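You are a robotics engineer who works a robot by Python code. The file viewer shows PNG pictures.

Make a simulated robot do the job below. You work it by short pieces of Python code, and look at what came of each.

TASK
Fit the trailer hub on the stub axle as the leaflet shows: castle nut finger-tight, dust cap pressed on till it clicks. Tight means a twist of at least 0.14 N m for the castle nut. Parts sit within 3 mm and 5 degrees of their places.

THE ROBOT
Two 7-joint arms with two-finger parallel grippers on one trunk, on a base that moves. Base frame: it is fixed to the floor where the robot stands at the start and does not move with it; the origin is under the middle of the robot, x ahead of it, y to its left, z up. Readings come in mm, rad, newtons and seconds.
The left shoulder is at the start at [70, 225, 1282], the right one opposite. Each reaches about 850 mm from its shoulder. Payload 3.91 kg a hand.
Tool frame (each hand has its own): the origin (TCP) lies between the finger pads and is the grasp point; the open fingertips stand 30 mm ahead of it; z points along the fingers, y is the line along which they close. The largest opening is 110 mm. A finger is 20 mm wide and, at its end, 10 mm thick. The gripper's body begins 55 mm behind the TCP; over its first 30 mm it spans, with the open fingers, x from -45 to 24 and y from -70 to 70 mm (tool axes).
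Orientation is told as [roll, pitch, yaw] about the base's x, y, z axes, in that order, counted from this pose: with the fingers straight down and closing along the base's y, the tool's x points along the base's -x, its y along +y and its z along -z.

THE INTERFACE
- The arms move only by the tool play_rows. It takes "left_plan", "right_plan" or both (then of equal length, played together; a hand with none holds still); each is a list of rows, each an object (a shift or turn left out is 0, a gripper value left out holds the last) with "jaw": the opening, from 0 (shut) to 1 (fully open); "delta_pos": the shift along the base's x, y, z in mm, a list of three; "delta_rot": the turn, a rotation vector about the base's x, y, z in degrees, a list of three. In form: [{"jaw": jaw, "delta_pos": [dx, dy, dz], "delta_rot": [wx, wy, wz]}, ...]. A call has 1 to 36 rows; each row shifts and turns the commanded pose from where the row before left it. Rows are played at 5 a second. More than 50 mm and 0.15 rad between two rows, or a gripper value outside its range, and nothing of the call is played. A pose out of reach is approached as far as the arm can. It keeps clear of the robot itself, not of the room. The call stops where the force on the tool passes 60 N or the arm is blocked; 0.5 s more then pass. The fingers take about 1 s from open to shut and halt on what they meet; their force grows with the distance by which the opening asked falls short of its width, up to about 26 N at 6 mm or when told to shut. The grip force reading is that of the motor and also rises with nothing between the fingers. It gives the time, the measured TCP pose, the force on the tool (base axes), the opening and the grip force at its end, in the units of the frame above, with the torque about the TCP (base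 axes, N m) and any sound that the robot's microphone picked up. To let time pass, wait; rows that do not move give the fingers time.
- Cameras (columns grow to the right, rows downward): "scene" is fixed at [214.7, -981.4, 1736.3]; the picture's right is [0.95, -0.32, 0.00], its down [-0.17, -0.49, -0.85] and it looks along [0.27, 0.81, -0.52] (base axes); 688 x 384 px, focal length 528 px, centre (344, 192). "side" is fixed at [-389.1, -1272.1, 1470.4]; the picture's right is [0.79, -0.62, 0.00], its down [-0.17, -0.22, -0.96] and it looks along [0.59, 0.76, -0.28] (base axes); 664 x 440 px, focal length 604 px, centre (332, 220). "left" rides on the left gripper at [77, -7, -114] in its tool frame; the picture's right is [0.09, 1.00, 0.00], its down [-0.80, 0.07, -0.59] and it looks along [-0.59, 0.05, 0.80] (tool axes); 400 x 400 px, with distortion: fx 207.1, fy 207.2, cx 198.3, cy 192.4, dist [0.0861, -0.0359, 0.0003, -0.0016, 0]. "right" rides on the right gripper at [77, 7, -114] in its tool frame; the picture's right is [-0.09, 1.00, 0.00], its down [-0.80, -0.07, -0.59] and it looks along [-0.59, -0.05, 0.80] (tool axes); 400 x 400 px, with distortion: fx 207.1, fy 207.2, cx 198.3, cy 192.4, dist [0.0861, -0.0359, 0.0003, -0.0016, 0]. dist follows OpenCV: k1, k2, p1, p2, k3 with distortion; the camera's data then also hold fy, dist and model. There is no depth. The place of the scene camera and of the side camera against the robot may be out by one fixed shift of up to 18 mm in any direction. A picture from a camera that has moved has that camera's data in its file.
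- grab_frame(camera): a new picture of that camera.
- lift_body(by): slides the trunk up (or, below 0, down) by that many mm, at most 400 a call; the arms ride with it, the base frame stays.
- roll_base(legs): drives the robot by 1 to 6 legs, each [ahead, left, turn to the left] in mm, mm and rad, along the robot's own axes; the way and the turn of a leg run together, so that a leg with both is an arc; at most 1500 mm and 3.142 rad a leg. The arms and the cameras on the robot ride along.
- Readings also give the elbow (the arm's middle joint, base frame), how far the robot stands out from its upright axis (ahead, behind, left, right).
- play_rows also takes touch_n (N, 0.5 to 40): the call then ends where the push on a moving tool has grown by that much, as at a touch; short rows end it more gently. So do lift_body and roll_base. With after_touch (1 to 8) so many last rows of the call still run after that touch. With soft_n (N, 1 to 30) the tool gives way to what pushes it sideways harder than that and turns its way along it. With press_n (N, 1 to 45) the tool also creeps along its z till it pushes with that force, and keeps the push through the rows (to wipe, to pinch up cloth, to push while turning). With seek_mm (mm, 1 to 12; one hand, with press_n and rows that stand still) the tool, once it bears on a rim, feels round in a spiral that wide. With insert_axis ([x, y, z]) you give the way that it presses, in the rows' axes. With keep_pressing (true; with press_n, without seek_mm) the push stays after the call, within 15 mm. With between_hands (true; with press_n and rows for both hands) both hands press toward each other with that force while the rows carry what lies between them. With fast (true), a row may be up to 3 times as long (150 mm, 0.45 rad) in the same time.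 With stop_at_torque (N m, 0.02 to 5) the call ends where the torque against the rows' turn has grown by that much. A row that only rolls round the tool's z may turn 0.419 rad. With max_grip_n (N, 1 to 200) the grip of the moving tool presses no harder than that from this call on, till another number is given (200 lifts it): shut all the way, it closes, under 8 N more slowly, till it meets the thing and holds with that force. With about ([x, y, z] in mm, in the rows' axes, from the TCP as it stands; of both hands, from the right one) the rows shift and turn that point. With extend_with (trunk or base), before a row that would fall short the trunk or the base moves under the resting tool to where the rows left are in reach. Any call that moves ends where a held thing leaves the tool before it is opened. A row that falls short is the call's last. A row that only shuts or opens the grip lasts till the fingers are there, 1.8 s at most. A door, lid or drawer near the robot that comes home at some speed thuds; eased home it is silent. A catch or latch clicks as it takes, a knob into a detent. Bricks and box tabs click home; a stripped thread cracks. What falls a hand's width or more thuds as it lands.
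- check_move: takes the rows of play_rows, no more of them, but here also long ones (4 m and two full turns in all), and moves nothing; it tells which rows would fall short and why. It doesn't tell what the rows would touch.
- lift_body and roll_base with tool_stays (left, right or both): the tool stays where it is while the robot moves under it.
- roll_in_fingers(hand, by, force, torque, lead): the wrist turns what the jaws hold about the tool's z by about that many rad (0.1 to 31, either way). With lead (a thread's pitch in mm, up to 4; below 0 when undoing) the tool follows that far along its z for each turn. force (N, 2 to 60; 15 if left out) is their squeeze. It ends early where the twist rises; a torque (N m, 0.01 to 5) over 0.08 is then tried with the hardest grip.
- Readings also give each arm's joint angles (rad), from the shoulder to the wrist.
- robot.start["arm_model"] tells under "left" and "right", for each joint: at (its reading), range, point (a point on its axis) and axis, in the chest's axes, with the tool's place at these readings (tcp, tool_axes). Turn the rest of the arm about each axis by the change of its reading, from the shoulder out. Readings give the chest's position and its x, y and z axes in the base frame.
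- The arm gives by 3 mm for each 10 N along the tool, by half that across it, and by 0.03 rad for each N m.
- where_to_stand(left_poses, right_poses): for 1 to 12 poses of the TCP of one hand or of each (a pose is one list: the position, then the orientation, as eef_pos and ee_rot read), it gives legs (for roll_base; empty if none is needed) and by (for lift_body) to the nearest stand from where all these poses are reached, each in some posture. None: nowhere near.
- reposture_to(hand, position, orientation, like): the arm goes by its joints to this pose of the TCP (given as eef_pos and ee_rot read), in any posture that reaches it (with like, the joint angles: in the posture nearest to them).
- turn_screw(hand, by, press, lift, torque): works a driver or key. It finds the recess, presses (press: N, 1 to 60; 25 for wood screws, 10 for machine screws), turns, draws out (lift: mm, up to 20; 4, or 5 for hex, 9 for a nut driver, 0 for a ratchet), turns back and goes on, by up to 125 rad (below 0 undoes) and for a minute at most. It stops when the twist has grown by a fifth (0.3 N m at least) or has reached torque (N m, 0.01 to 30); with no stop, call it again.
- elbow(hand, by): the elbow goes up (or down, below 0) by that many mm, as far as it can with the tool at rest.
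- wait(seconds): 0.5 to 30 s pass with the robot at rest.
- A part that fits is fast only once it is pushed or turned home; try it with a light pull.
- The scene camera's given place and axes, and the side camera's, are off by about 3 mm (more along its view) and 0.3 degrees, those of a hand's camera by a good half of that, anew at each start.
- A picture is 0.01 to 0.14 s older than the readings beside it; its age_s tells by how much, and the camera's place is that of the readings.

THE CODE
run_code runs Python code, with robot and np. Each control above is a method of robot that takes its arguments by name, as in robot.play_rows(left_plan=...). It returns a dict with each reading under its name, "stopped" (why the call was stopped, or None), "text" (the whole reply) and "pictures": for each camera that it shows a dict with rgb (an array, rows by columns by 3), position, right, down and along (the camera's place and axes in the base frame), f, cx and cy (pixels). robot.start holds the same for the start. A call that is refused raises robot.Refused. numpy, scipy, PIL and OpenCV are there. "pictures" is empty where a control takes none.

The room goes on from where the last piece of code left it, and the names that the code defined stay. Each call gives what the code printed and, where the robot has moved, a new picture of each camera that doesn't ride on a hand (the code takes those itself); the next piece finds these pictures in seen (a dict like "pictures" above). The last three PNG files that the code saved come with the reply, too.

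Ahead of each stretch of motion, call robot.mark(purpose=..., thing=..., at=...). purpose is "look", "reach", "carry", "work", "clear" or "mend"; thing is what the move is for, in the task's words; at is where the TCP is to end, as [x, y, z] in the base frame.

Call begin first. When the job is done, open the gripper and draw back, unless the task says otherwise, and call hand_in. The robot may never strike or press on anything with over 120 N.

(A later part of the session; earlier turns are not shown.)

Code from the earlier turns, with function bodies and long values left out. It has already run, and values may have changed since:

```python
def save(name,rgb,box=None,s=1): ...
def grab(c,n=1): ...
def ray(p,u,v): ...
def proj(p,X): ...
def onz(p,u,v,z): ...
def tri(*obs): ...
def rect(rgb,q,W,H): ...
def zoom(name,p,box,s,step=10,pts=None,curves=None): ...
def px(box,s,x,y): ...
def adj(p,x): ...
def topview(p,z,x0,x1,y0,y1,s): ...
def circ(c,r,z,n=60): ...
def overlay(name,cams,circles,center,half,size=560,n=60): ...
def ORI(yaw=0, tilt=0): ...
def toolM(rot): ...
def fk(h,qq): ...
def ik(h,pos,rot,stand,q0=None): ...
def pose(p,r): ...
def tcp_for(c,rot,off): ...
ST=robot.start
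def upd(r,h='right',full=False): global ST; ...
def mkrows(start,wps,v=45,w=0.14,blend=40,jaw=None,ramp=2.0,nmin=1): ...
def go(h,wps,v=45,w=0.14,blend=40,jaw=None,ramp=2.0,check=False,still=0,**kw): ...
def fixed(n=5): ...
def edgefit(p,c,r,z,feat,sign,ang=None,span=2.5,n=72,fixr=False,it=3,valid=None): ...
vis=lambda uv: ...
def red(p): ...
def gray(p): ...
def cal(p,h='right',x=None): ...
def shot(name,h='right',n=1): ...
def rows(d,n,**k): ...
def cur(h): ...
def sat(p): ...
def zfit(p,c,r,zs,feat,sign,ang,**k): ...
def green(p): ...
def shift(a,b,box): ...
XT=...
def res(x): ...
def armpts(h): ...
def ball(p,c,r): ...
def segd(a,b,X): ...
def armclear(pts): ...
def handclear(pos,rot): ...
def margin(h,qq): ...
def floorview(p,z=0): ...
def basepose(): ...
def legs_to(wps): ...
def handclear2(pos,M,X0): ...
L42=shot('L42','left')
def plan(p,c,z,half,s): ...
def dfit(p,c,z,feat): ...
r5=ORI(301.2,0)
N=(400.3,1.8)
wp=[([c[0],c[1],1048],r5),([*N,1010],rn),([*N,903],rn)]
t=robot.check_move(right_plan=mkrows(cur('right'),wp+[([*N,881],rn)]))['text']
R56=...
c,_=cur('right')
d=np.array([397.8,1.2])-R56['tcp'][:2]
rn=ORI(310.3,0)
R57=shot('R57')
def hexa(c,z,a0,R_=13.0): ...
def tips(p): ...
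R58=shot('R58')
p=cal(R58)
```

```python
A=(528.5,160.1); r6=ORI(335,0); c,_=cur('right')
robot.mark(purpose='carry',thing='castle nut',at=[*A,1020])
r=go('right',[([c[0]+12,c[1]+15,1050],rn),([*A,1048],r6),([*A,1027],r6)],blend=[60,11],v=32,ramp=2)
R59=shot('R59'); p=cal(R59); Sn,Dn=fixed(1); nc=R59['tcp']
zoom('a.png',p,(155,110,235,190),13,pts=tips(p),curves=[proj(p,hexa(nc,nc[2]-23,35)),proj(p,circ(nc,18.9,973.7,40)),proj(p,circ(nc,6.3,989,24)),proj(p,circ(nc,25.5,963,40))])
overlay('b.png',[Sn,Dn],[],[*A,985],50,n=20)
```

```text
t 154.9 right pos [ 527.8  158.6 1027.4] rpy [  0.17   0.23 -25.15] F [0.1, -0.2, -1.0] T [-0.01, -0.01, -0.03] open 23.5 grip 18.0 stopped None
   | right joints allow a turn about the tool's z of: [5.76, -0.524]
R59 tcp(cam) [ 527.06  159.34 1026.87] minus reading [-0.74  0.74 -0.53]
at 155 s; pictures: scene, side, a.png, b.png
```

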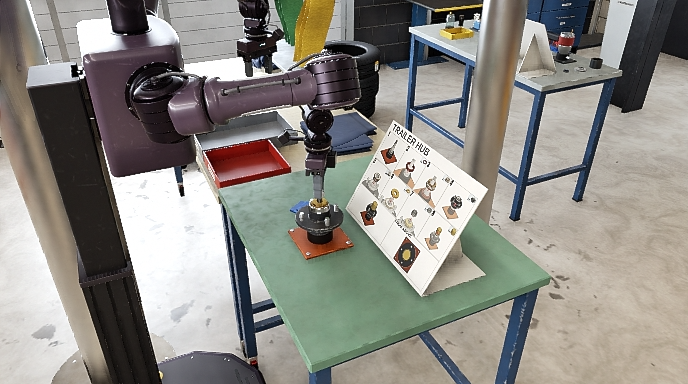

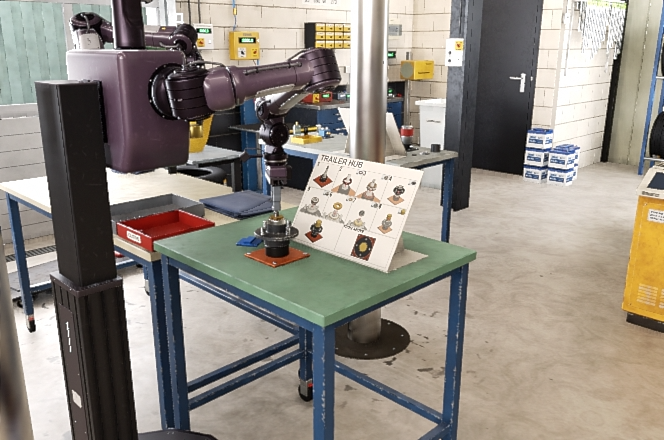

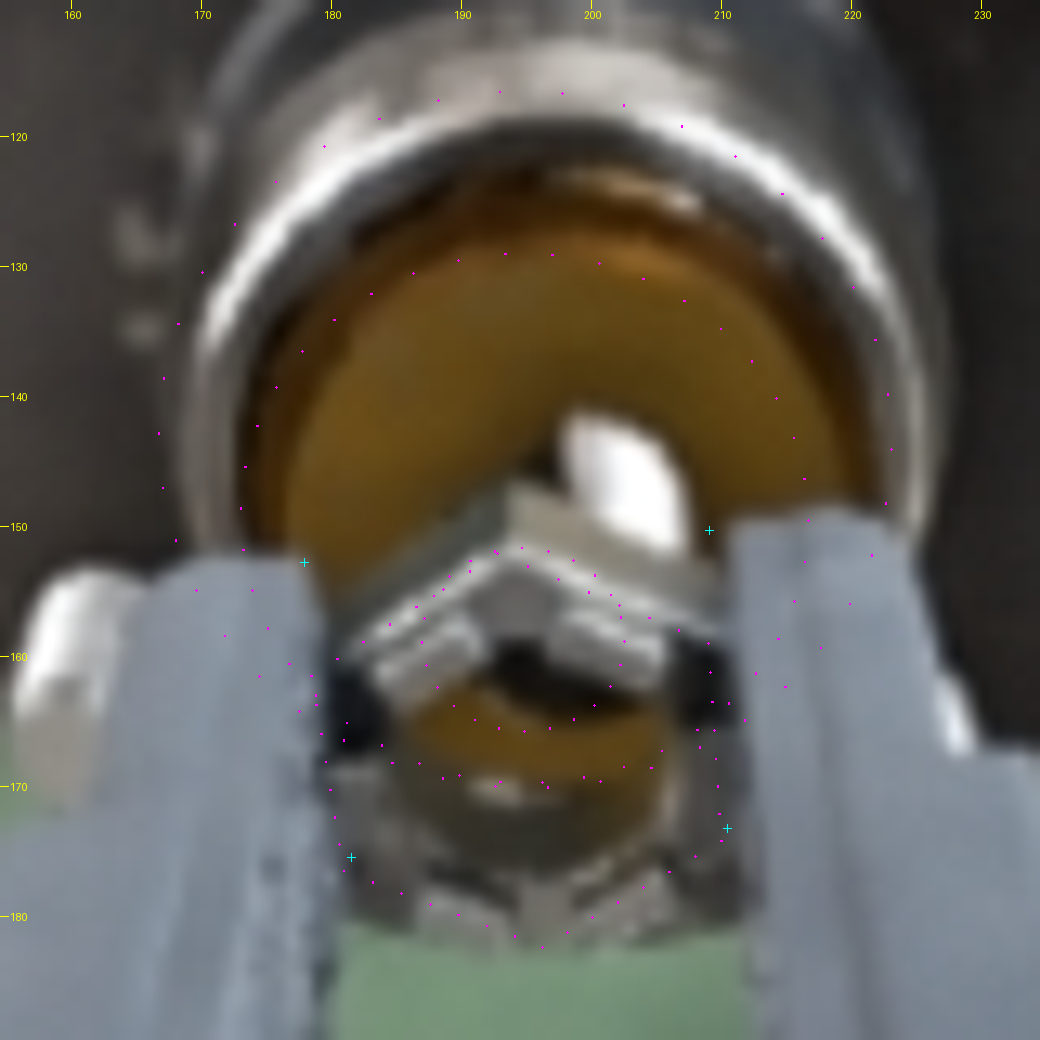

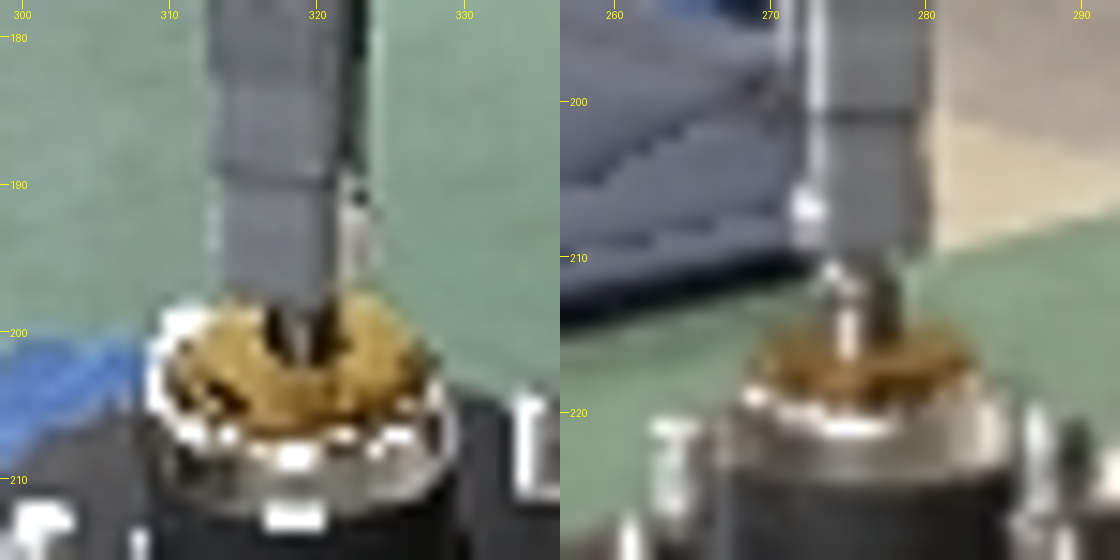

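```python
r=upd(robot.play_rows(right_plan=rows([0.4,1.15,-1],2)+rows([0,0,-1],10),touch_n=4))
R60=shot('R60'); p=cal(R60); Sn,Dn=fixed(1); nc=R60['tcp']
zoom('a.png',p,(155,110,235,190),13,pts=tips(p),curves=[proj(p,hexa(nc,nc[2]-23,35)),proj(p,circ(nc,18.9,973.7,40)),proj(p,circ(nc,6.3,989,24))])
```

```text
t 157.2 right pos [ 530.2  161.6 1020.5] rpy [  0.06   0.34 -25.15] F [-2.1, -1.3, -1.9] T [-0.05, 0.06, 0.01] open 23.5 grip 17.8 stopped stopped in row 9 (right hand): the force on the tool changed by as much as was asked; the commanded pose now lies on the row's line, as far along as the tool got
   | right joints allow a turn about the tool's z of: [5.76, -0.524]
   | stopped in row 9 (right hand): the force on the tool changed by as much as was asked; the commanded pose now lies on the row's line, as far along as the tool got
R60 tcp(cam) [ 528.95  161.83 1018.43] minus reading [-1.25  0.23 -2.07]
at 157 s; pictures: scene, side, a.png
```

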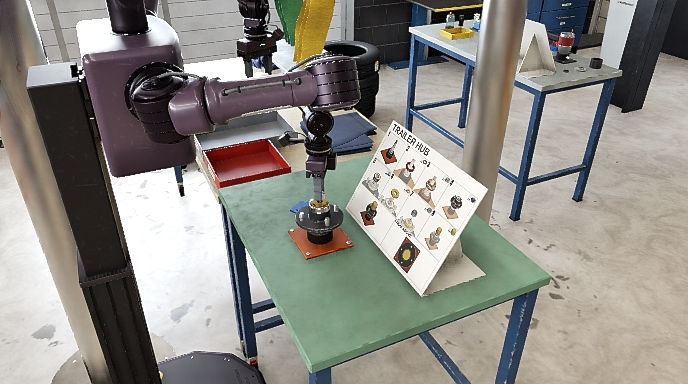

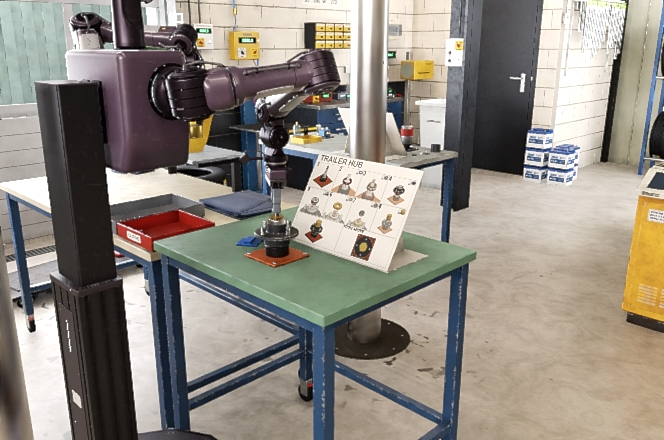

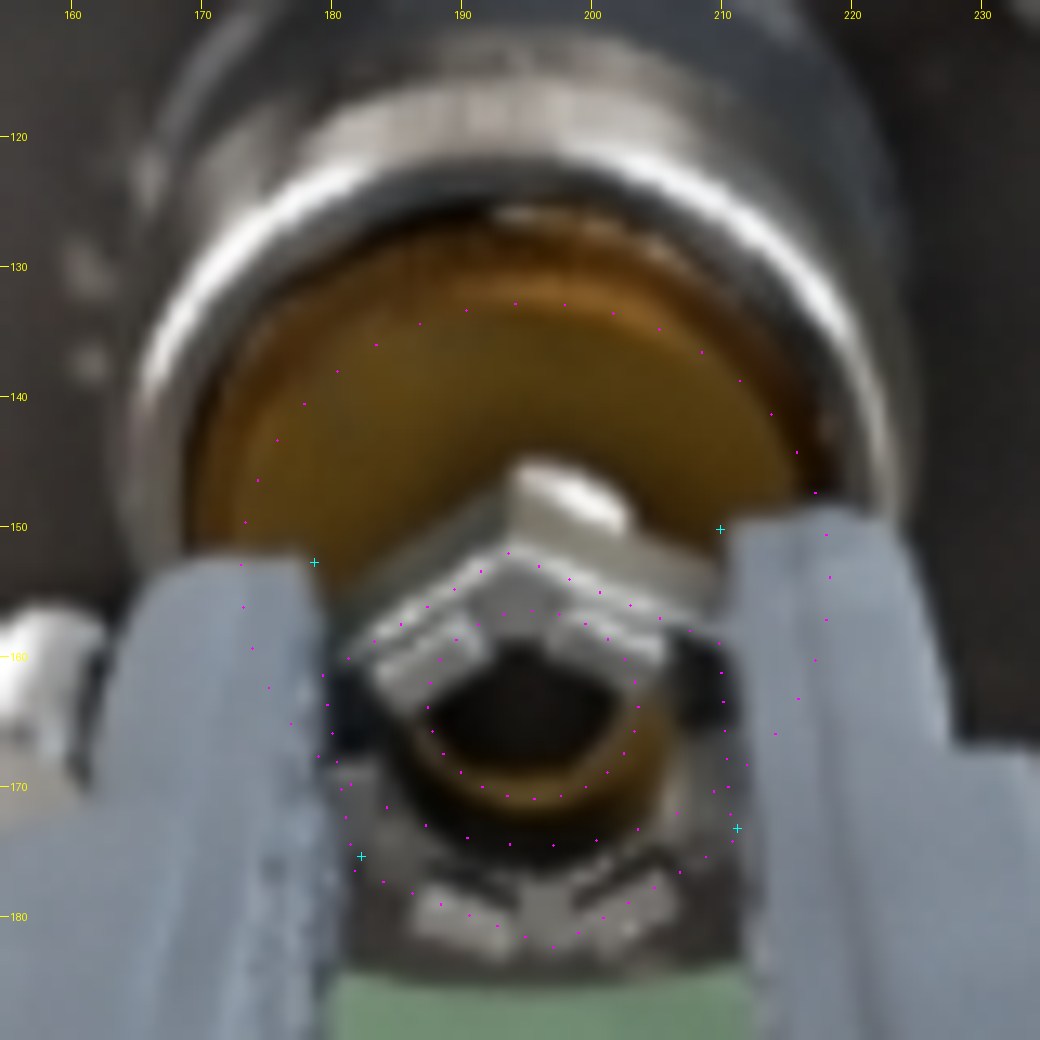

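```python
r=upd(robot.play_rows(right_plan=rows([-0.35,-0.2,-0.5],2)+rows([0,0,-1],8),touch_n=6))
R61=shot('R61'); p=cal(R61); nc=R61['tcp']
zoom('a.png',p,(155,110,235,190),13,pts=tips(p),curves=[proj(p,hexa(nc,nc[2]-23,35)),proj(p,circ(nc,18.9,973.7,40)),proj(p,circ(nc,6.3,989,24))])
```

```text
t 159.3 right pos [ 527.8  161.3 1015.9] rpy [  0.06   0.23 -25.15] F [-2.8, -0.8, -1.4] T [-0.05, 0.03, -0.01] open 23.5 grip 17.5 stopped stopped in row 8 (right hand): the force on the tool changed by as much as was asked; the commanded pose now lies on the row's line, as far along as the tool got
   | right joints allow a turn about the tool's z of: [5.76, -0.524]
   | stopped in row 8 (right hand): the force on the tool changed by as much as was asked; the commanded pose now lies on the row's line, as far along as the tool got
R61 tcp(cam) [ 528.46  160.63 1015.29] minus reading [ 0.66 -0.67 -0.61]
at 159 s; pictures: scene, side, a.png
```

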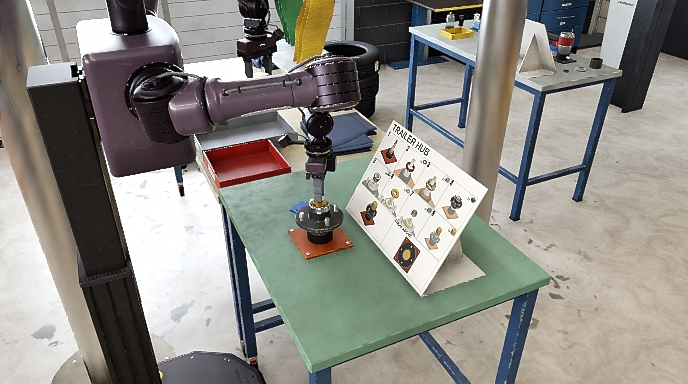

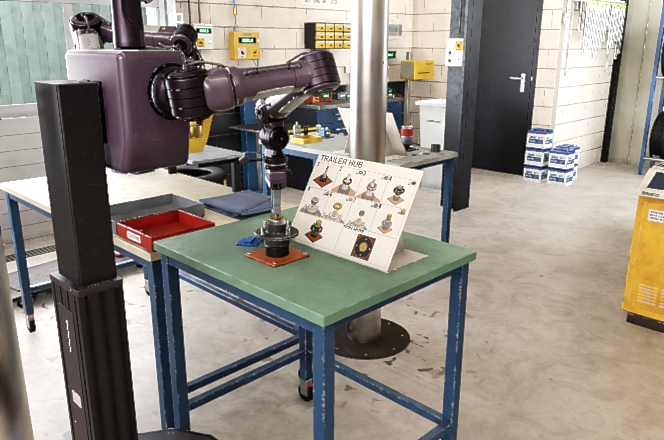

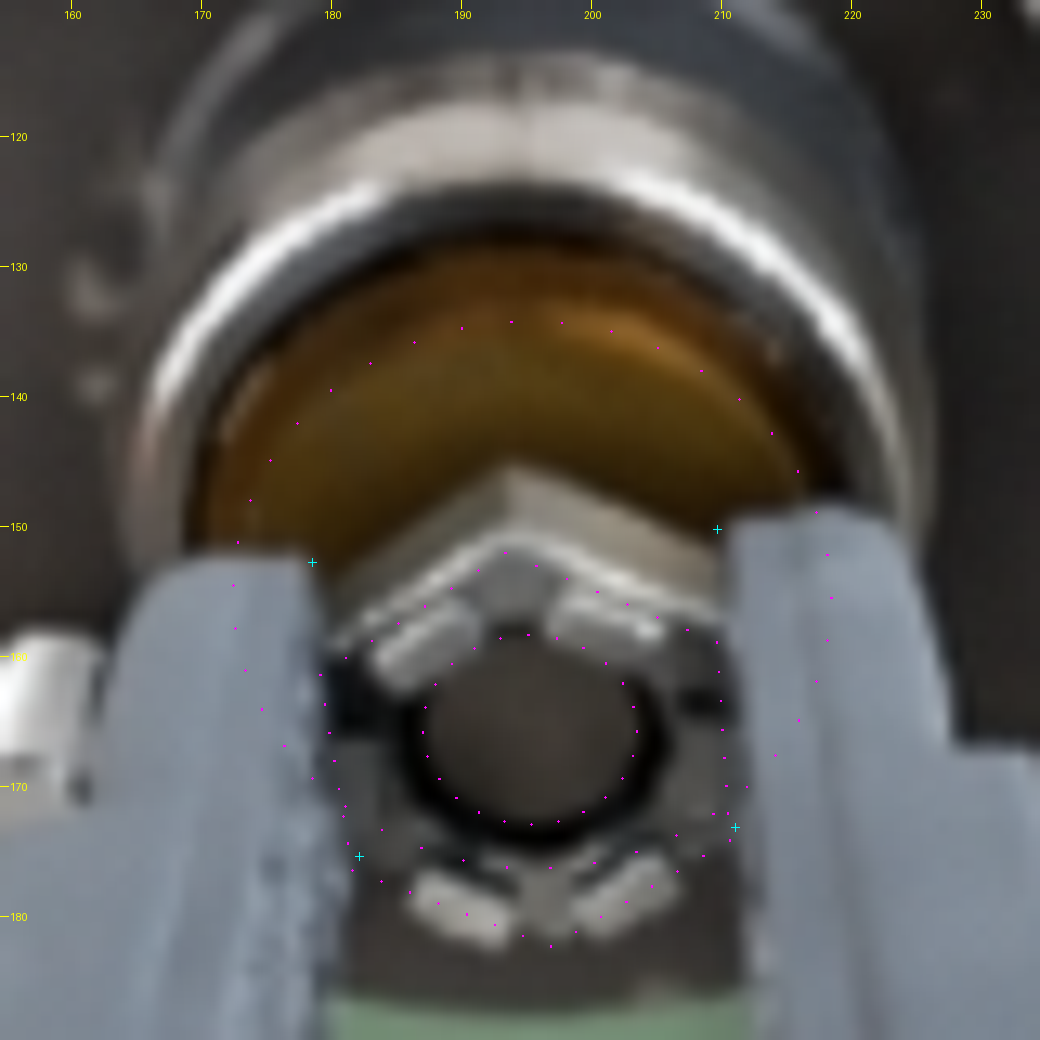

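```python
robot.mark(purpose='work',thing='castle nut',at=[528,160.6,1006])
def zrel(a,b):
    return b['tcp'][2]-a['tcp'][2], b['eef'][2]-a['eef'][2]
pl=[{'delta_pos':[-0.45,-0.1,-0.8]}]+[{'delta_rot':[0,0,-a]} for a in [8,12]+[20]*13+[12,8]]
try:
    r=upd(robot.play_rows(right_plan=pl,press_n=4,stop_at_torque=0.15))
except robot.Refused as ex: print('refused',ex)
R62=shot('R62'); p=cal(R62); nc=R62['tcp']; print(zrel(R61,R62)); Sn,Dn=fixed(1)
yw=np.degrees(ST['right_ee_rot'][2])
zoom('a.png',p,(155,110,235,190),13,pts=tips(p),curves=[proj(p,hexa(nc,nc[2]-23,yw)),proj(p,circ(nc,18.9,973.7,40)),proj(p,circ(nc,6.3,989,24))])
overlay('b.png',[Sn,Dn],[],[*A,985],50,n=20)
```

```text
t 163.4 right pos [ 529.   160.  1014.9] rpy [ 0.06  0.29 34.89] F [-2.1, -4.4, 3.7] T [-0.02, 0.06, 0.03] open 23.5 grip 18.0 stopped None
   | right joints allow a turn about the tool's z of: [0.524, -5.76]
R62 tcp(cam) [ 528.63  160.57 1013.91] minus reading [-0.37  0.57 -0.99]
(np.float64(-1.3764861876773011), np.float64(-1.0))
at 163 s; pictures: scene, side, a.png, b.png
```

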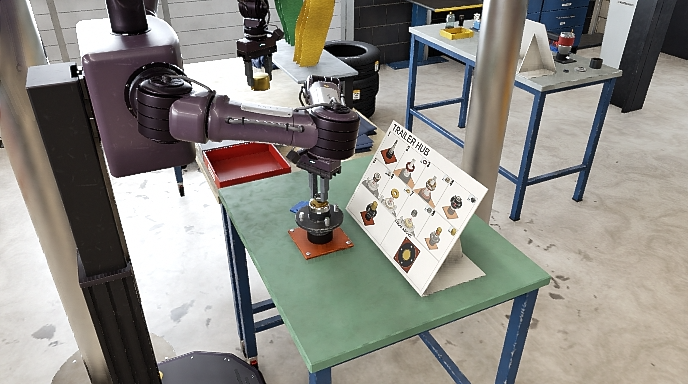

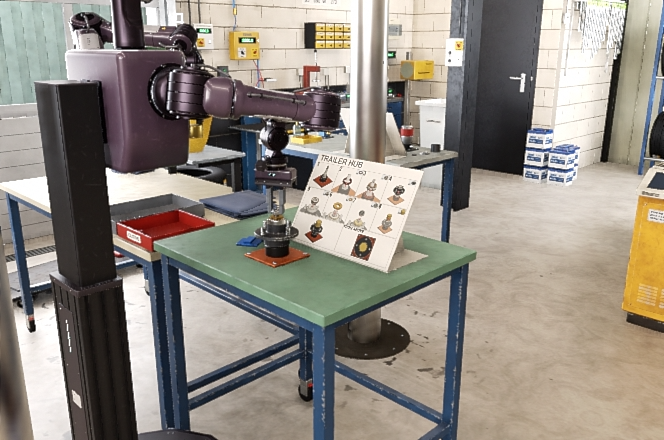

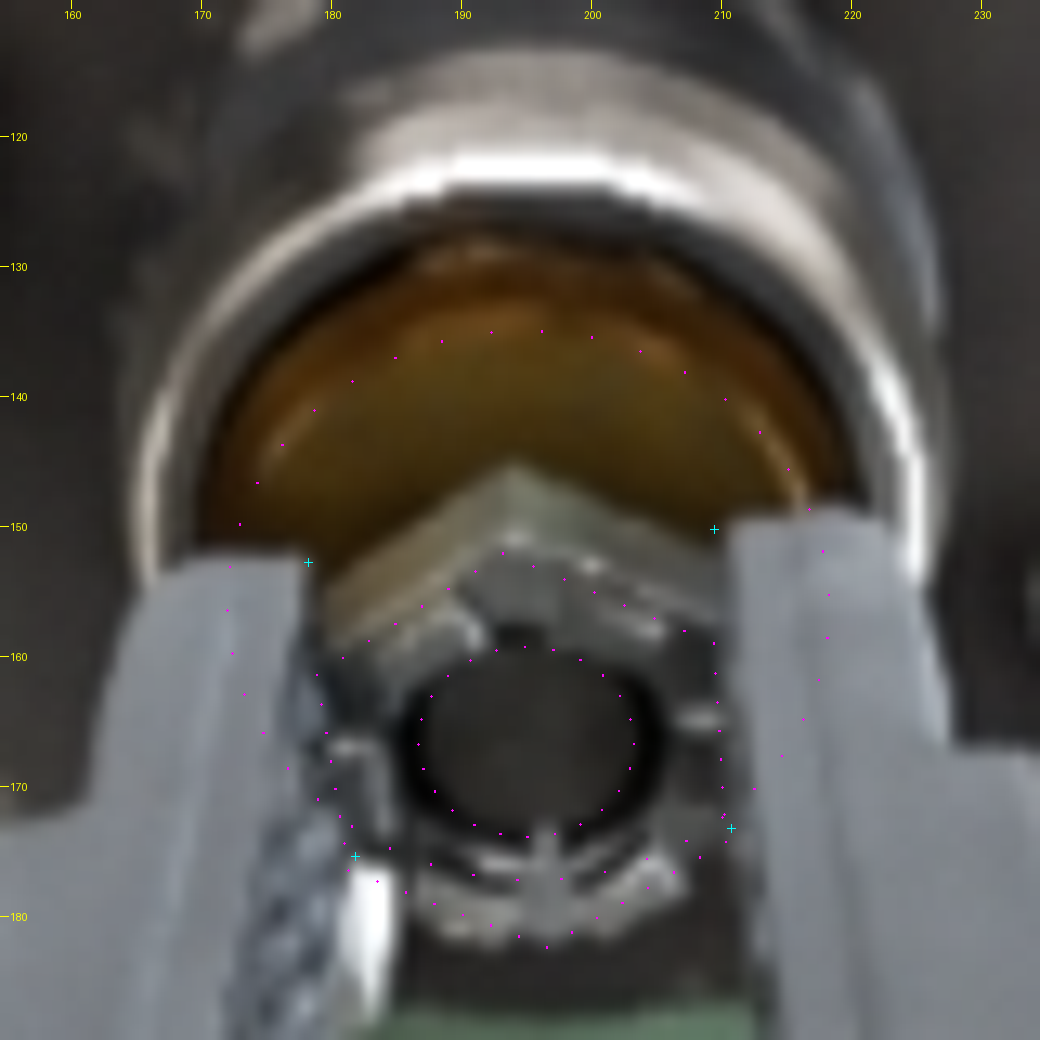

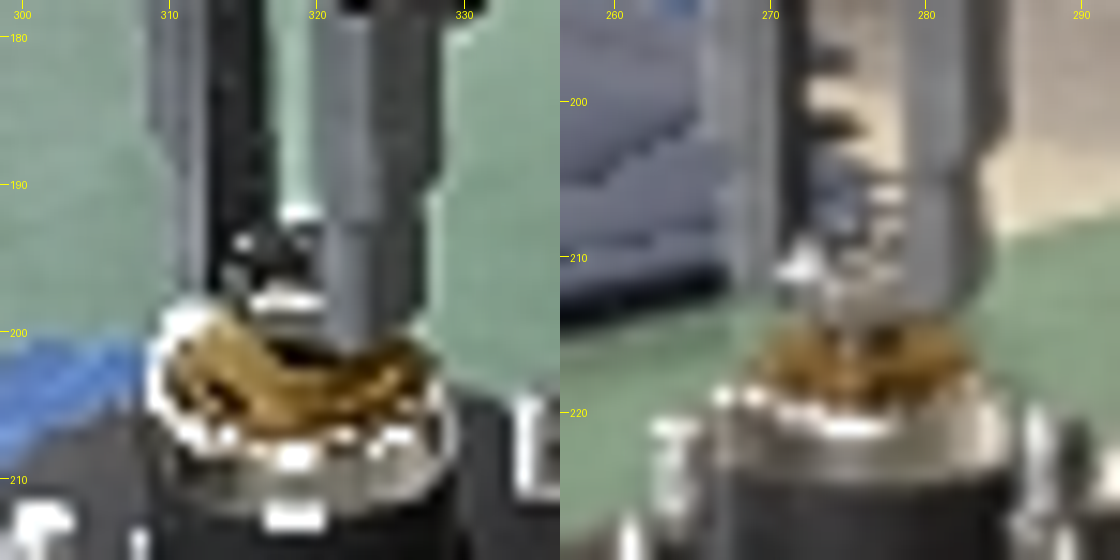

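```python
r=upd(robot.play_rows(right_plan=[{'delta_pos':[-0.6,-0.8,0.8]}]))
r=upd(robot.roll_in_fingers(hand='right',by=16,force=15,torque=0.24,lead=1.5))
R63=shot('R63'); p=cal(R63); nc=R63['tcp']; print(zrel(R62,R63)); Sn,Dn=fixed(1)
yw=np.degrees(ST['right_ee_rot'][2])
zoom('a.png',p,(155,110,235,190),13,pts=tips(p),curves=[proj(p,hexa(nc,nc[2]-23,yw)),proj(p,circ(nc,18.9,973.7,40)),proj(p,circ(nc,6.3,989,24))])
overlay('b.png',[Sn,Dn],[],[*A,985],50,n=20)
```

```text
t 163.9 right pos [ 529.   160.  1014.9] rpy [ 0.06  0.46 34.84] F [-1.1, -4.1, 2.6] T [-0.01, 0.02, 0.02] open 23.5 grip 17.5 stopped None
   | right joints allow a turn about the tool's z of: [0.524, -5.76]
t 210.9 right pos [ 529.3  161.4 1011.7] rpy [  -0.11    0.06 -162.32] F [-0.3, -0.3, 0.5] T [0.04, -0.02, -0.02] open 37.4 grip 0.1 stopped None
   | left_mean force: [0.21, -0.06, -0.79]
   | right_mean force: [0.78, 0.0, -0.36]
   | fingers rolled: 16.005
   | strokes: 7
R63 tcp(cam) [ 528.05  161.53 1010.54] minus reading [-1.25  0.13 -1.16]
(np.float64(-3.372198692839902), np.float64(-3.199999999999932))
at 211 s; pictures: scene, side, a.png, b.png
```

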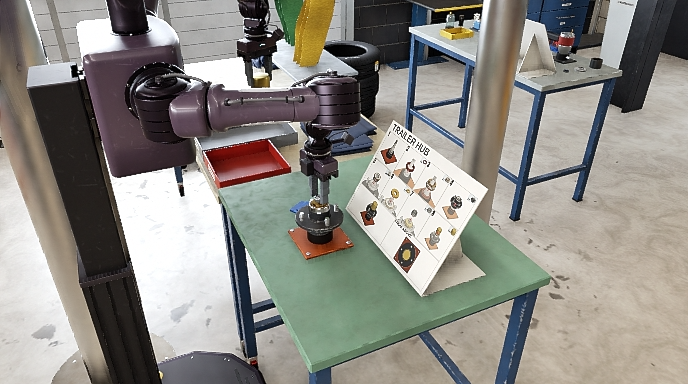

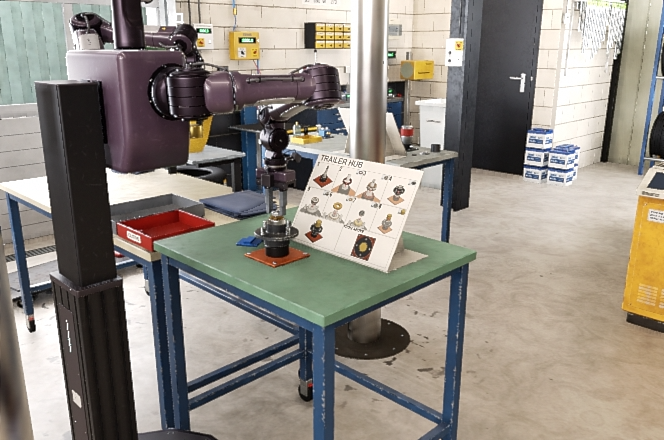

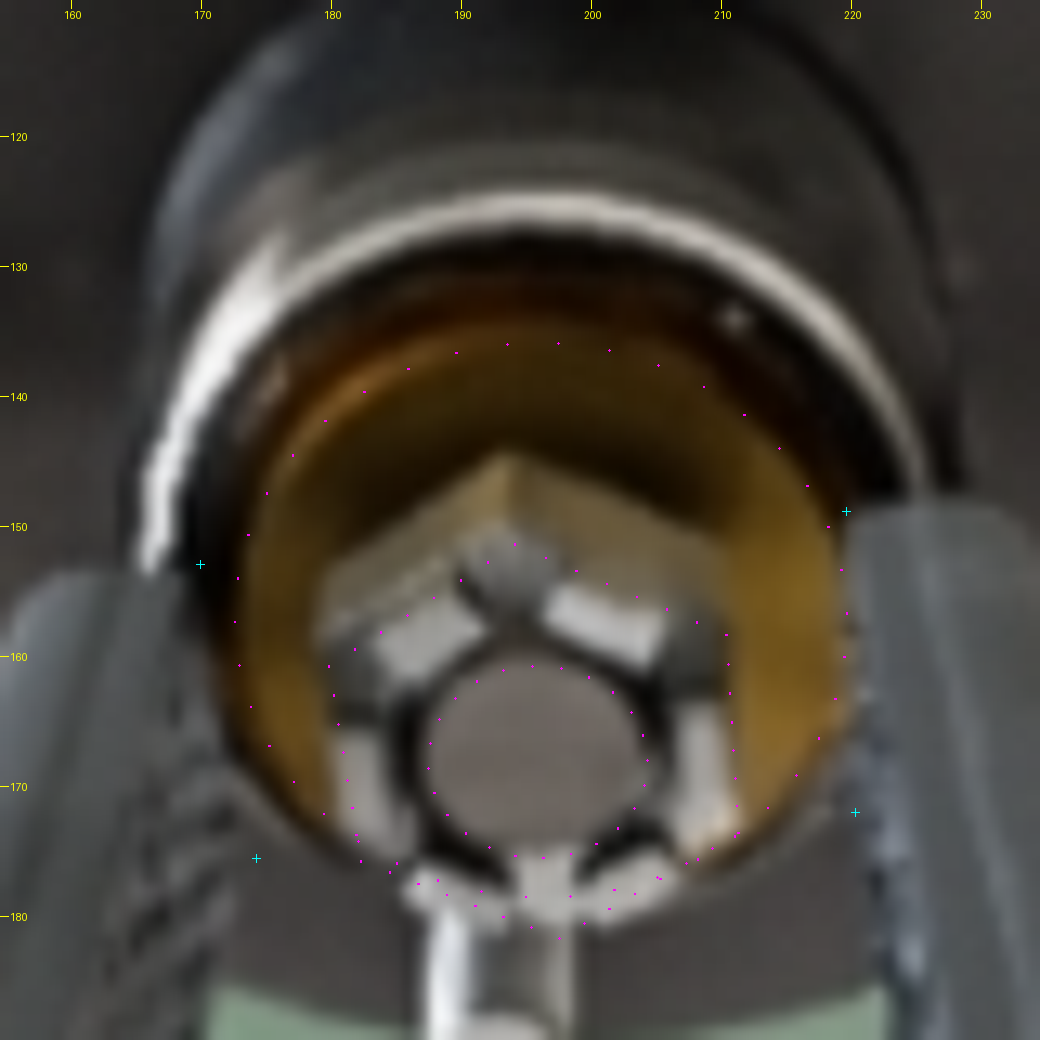

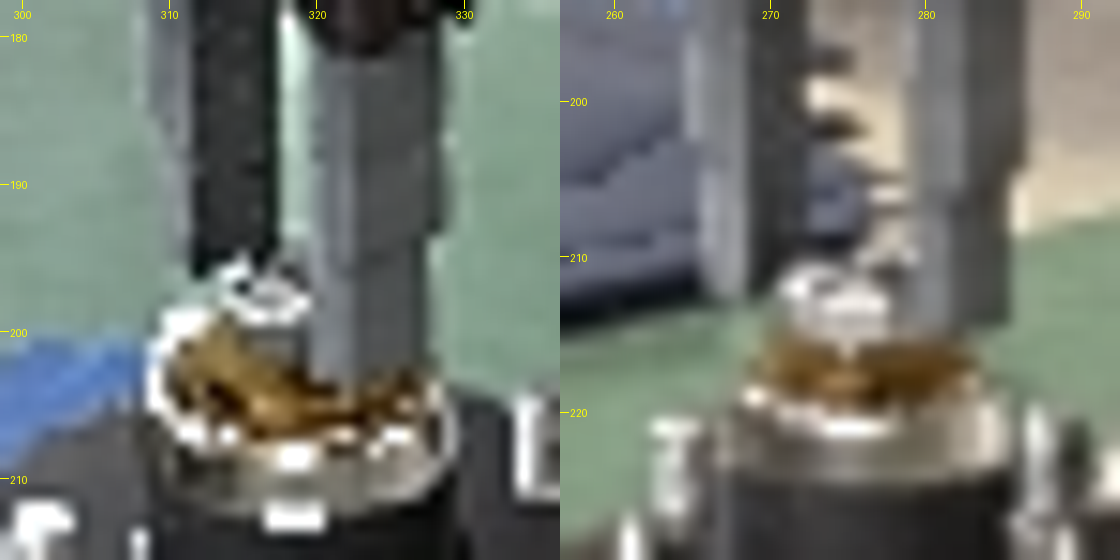

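```python
r=upd(robot.roll_in_fingers(hand='right',by=24,force=15,torque=0.24,lead=1.5))
R64=shot('R64'); p=cal(R64); nc=R64['tcp']; print(zrel(R63,R64)); Sn,Dn=fixed(1)
yw=np.degrees(ST['right_ee_rot'][2])
zoom('a.png',p,(155,115,235,195),13,pts=tips(p),curves=[proj(p,hexa(nc,973.7,yw)),proj(p,circ(nc,18.9,973.7,40)),proj(p,circ(nc,6.3,989,24))])
overlay('b.png',[Sn,Dn],[],[*A,975],50,n=20)
```

```text
t 245.5 right pos [ 529.7  160.6 1008.6] rpy [  -0.23   -0.92 -138.48] F [-0.2, 0.1, -0.2] T [0.01, 0.02, -0.01] open 37.4 grip 0.1 stopped the twist at the wrist rose to the torque asked for
   | left_mean force: [0.14, 0.07, -0.51]
   | right_mean force: [-0.01, -0.55, -0.06]
   | fingers rolled: 10.036
   | strokes: 6
   | stopped: the twist at the wrist rose to the torque asked for
R64 tcp(cam) [ 528.34  159.94 1008.98] minus reading [-1.36 -0.66  0.38]
(np.float64(-1.5618376487889236), np.float64(-3.1000000000000227))
at 246 s; pictures: scene, side, a.png, b.png
```

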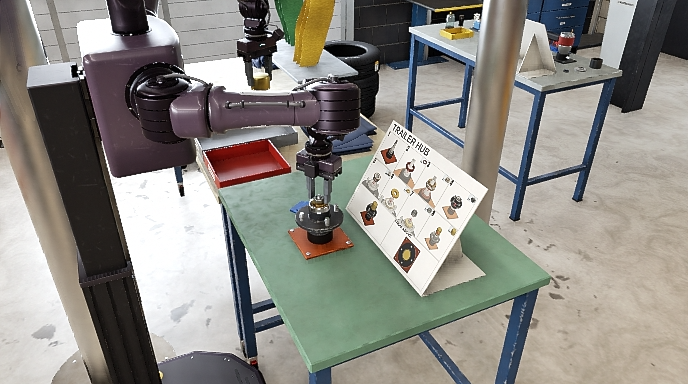

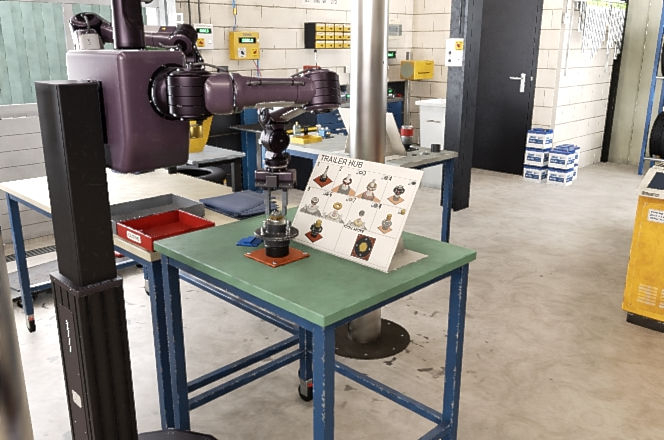

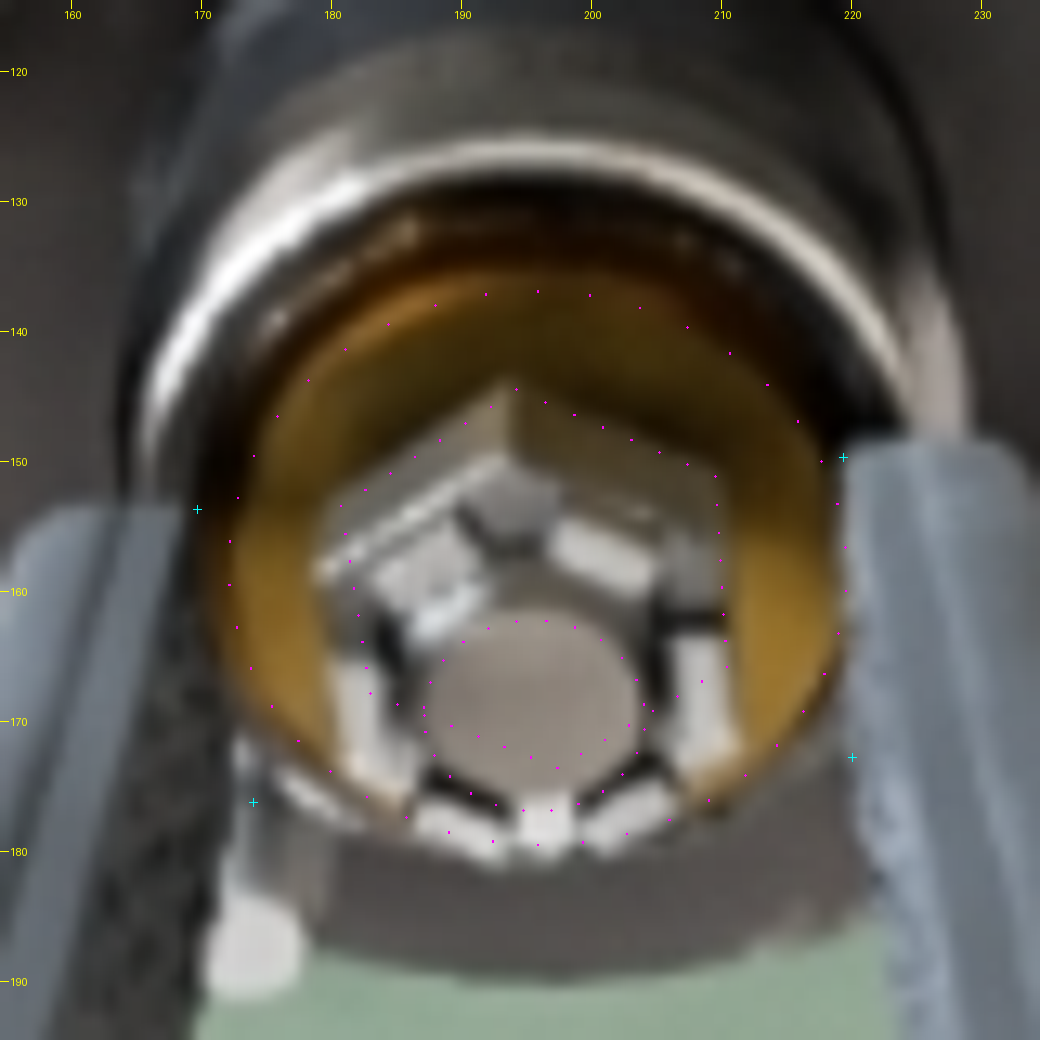

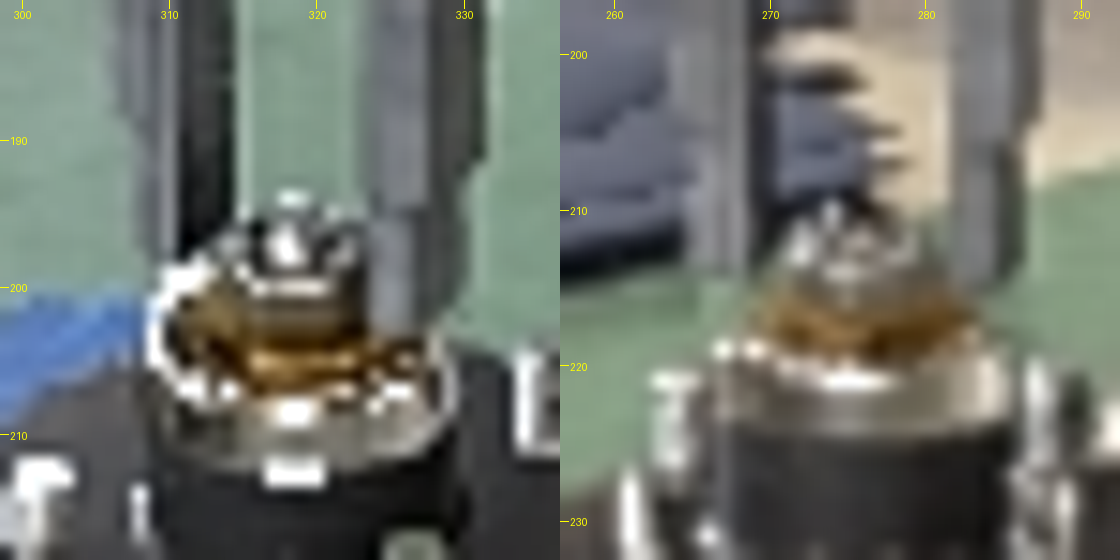

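```python
A=(528.2,160.3); c,rr=cur('right'); cl,rl=cur('left'); rk=ORI(119,0)
rp_=mkrows((c,rr),[([c[0],c[1],1065],rr),([440,-160,1120],rr)],v=40,blend=22,jaw=60)
hi=tcp_for((*A,975),rk,(-1.3,0,44.5))
lp_=mkrows((cl,rl),[([hi[0],hi[1],1090],rk),(hi,rk)],v=32,blend=30,ramp=3)
n=max(len(rp_),len(lp_)); rp_+=[{'delta_pos':[0,0,0]}]*(n-len(rp_)); lp_=[{'delta_pos':[0,0,0]}]*(n-len(lp_))+lp_
dist=np.linalg.norm((c+np.cumsum([x['delta_pos'] for x in rp_],0)-cl-np.cumsum([x['delta_pos'] for x in lp_],0))[:,:2],axis=1); print(n,dist.min())
t=robot.check_move(left_plan=lp_,right_plan=rp_)['text']; print(t)
if t.startswith('every') and dist.min()>280:
    robot.mark(purpose='carry',thing='dust cap',at=[hi[0],hi[1],1001])
    r=upd(robot.play_rows(left_plan=lp_,right_plan=rp_),'left')
    L65=shot('L65','left'); p=cal(L65,'left'); Sn,Dn=fixed(1)
    cc=L65['tcp']+toolM(L65['rot'])@[-0.88,-0.18,44.5]; print(cc,shift(L42,L65,(150,150,250,215)))
    zoom('a.png',p,(120,60,280,215),6.5,pts=tips(p),curves=[proj(p,circ(cc,29,cc[2]+.75,40)),proj(p,circ(cc,28.7,930,40)),proj(p,circ(cc,64.8,927,60))])
    overlay('b.png',[Sn,Dn],[],[*A,975],60,n=20)
```

```text
18 331.29417553347264
right hand would fall short: row 10, 11, 12 (row 10: joint 3, 5 at its end (1 is at the shoulder); short by 25.0 mm and 0.0 rad; another posture of the arm reaches the last pose; with extend_with the robot looks for a place from which the rows are in reach)
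at 246 s; pictures: scene, side
```

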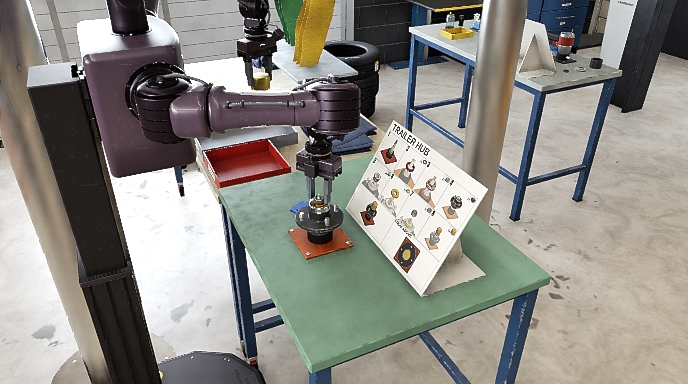

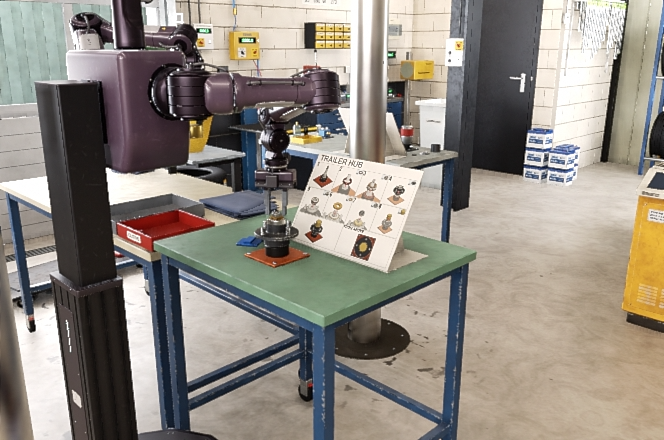

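```python
for park in [(585,-160,1110),(600,-160,1080),(620,-170,1070)]:
    rp_=mkrows((c,rr),[([c[0],c[1],1065],rr),(park,rr)],v=40,blend=22,jaw=70)
    lp_=mkrows((cl,rl),[([hi[0],hi[1],1090],rk),(hi,rk)],v=32,blend=30,ramp=3)
    n=max(len(rp_),len(lp_)); rp_+=[{'delta_pos':[0,0,0]}]*(n-len(rp_)); lp_=[{'delta_pos':[0,0,0]}]*(n-len(lp_))+lp_
    dist=np.linalg.norm((c+np.cumsum([x['delta_pos'] for x in rp_],0)-cl-np.cumsum([x['delta_pos'] for x in lp_],0))[:,:2],axis=1)
    t=robot.check_move(left_plan=lp_,right_plan=rp_)['text']; print(park,dist.min(),t)
    if t.startswith('every') and dist.min()>280:
        robot.mark(purpose='carry',thing='dust cap',at=[hi[0],hi[1],1001])
        r=upd(robot.play_rows(left_plan=lp_,right_plan=rp_),'left')
        L65=shot('L65','left'); p=cal(L65,'left'); Sn,Dn=fixed(1)
        cc=L65['tcp']+toolM(L65['rot'])@[-0.88,-0.18,44.5]; print(cc,shift(L42,L65,(150,150,250,215)))
        zoom('a.png',p,(120,60,280,215),6.5,pts=tips(p),curves=[proj(p,circ(cc,29,cc[2]+.75,40)),proj(p,circ(cc,28.7,930,40)),proj(p,circ(cc,64.8,927,60))])
        overlay('b.png',[Sn,Dn],[],[*A,975],60,n=20)
        break
```

```text
(585, -160, 1110) 324.0679828609585 every row is in reach
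t 250.2 left pos [ 530.4  157.2 1019.8] rpy [  0.    -0.06 119.06] F [-0.4, 0.5, -0.3] T [0.01, -0.01, 0.02] open 57.9 grip 26.0 stopped None
   | left joints allow a turn about the tool's z of: [1.745, -4.363]
   | right joints allow a turn about the tool's z of: [4.538, -1.396]
L65 tcp(cam) [ 528.92  157.81 1019.78] minus reading [-1.48  0.61 -0.02]
[528.63 158.7  975.28] [1.32 2.48]
at 250 s; pictures: scene, side, a.png, b.png
```

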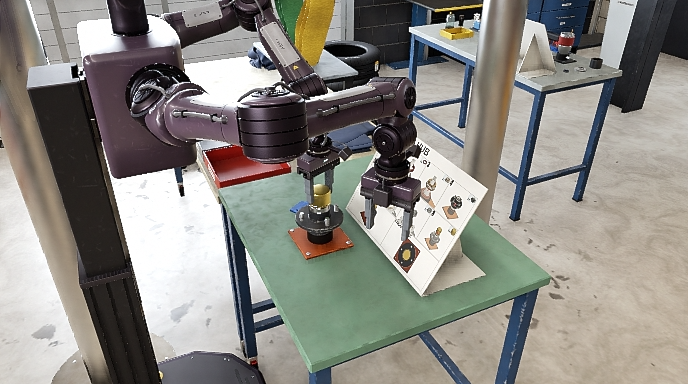

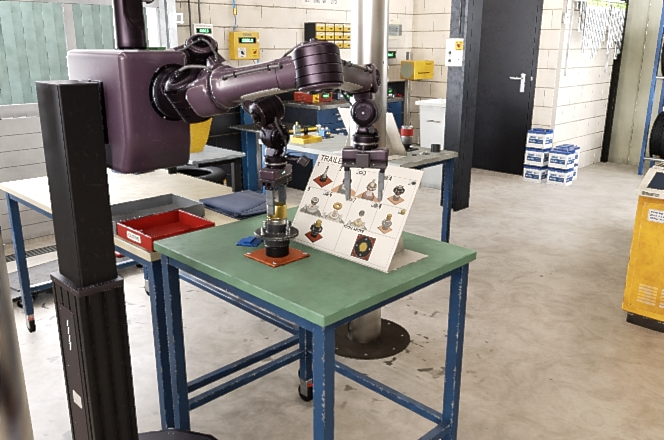

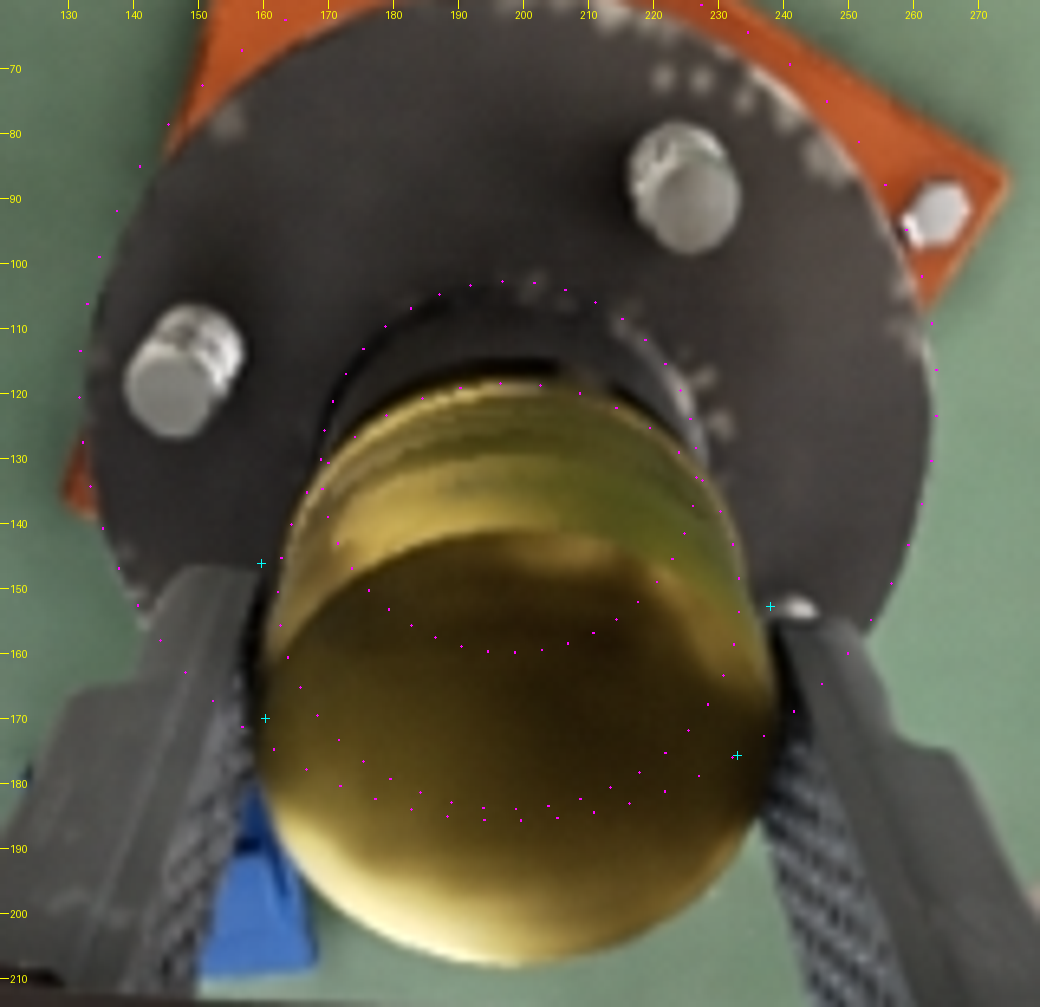

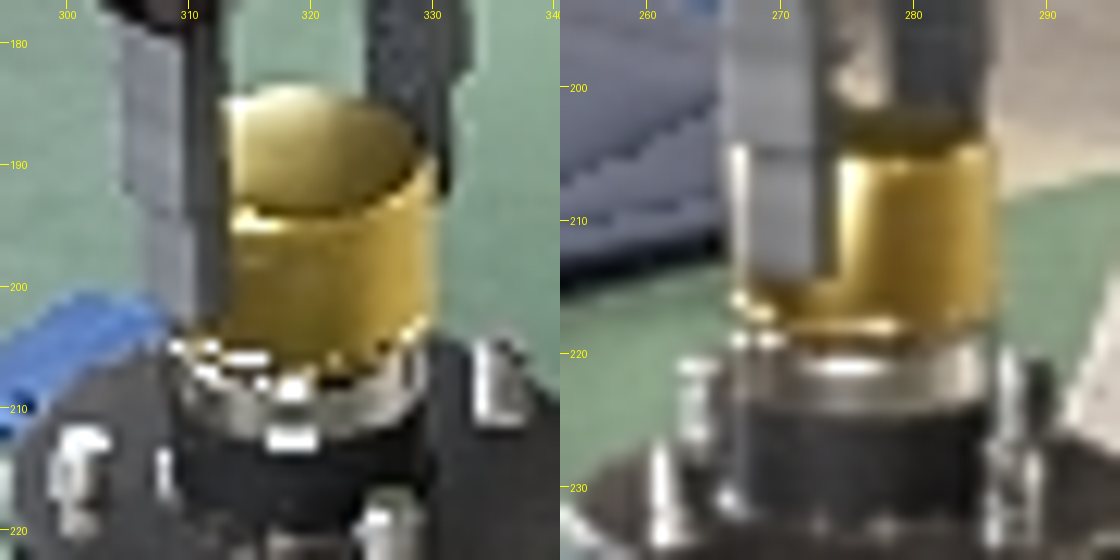

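```python
def chroma(p): a=p['rgb'].astype(float); return a.max(-1)-a.min(-1)
angs=np.r_[185:420:3]
for z in [922,924,926,928]:
    print(z,edgefit(p,cc,64.8,z,gray(p),1,span=4,ang=angs),edgefit(p,cc,64.8,z,chroma(p),1,span=4,ang=angs))
bxx=(120,60)
print('bolt',onz(p,*px(bxx,6.5,941,212),861),XT['bolt_nr'])
for z in (946,948,950):
    s1,s2=onz(p,*px(bxx,6.5,170,394),z),onz(p,*px(bxx,6.5,697,207),z); m=(s1+s2)/2; v=(s2-s1)/2; print(z,np.linalg.norm(s2-s1),m+[v[1],-v[0],0])
for r_ in (29,29.5,30): print('cap',r_,edgefit(p,cc,r_,cc[2]+.75,gray(p),-1,span=1.5,ang=np.r_[235:360:3],fixr=True), edgefit(cal(L42,'left'),(940,-39.6),r_,851,green(L42),1,span=3,ang=np.r_[-70:75:3],fixr=True))
print('cap free',edgefit(p,cc,29,cc[2]+.75,gray(p),-1,span=1.5,ang=np.r_[225:372:3]))
for z in (33,35,37): print('cap top',z,edgefit(p,cc,28,cc[2]+z,sat(p),-1,span=2.5,ang=np.r_[35:205:3]))
```

```text
922 (array([525.82, 163.36]), 66.15, 0.4, 78) (array([525.97, 162.46]), 66.27, 0.18, 78)
924 (array([526.26, 162.73]), 65.53, 0.4, 78) (array([526.4 , 161.81]), 65.63, 0.17, 78)
926 (array([526.69, 162.05]), 64.89, 0.36, 78) (array([526.83, 161.16]), 65.0, 0.17, 78)
928 (array([527.12, 161.43]), 64.27, 0.4, 78) (array([527.24, 160.59]), 64.43, 0.2, 79)
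bolt [476.92  95.34 861.  ] (477.5, 94, 861)
946 72.83848465105757 [525.51 162.69 946.  ]
948 72.05471567089839 [526.   161.96 948.  ]
950 71.27094669073918 [526.5  161.24 950.  ]
cap 29 (array([528.27, 158.12]), 29.0, 0.13, 41) (array([940.12, -39.58]), 29.0, 0.24, 49)
cap 29.5 (array([527.97, 158.65]), 29.5, 0.11, 41) (array([939.55, -39.65]), 29.5, 0.12, 49)
cap 30 (array([527.69, 159.21]), 30.0, 0.17, 41) (array([938.96, -39.73]), 30.0, 0.24, 49)
cap free (array([527.97, 158.69]), 29.51, 0.07, 48)
cap top 33 (array([527.04, 160.38]), 27.51, 0.13, 57)
cap top 35 (array([527.75, 159.29]), 27.08, 0.12, 56)
cap top 37 (array([528.48, 158.26]), 26.62, 0.12, 56)
at 250 s; pictures: none, as the robot has not moved
```

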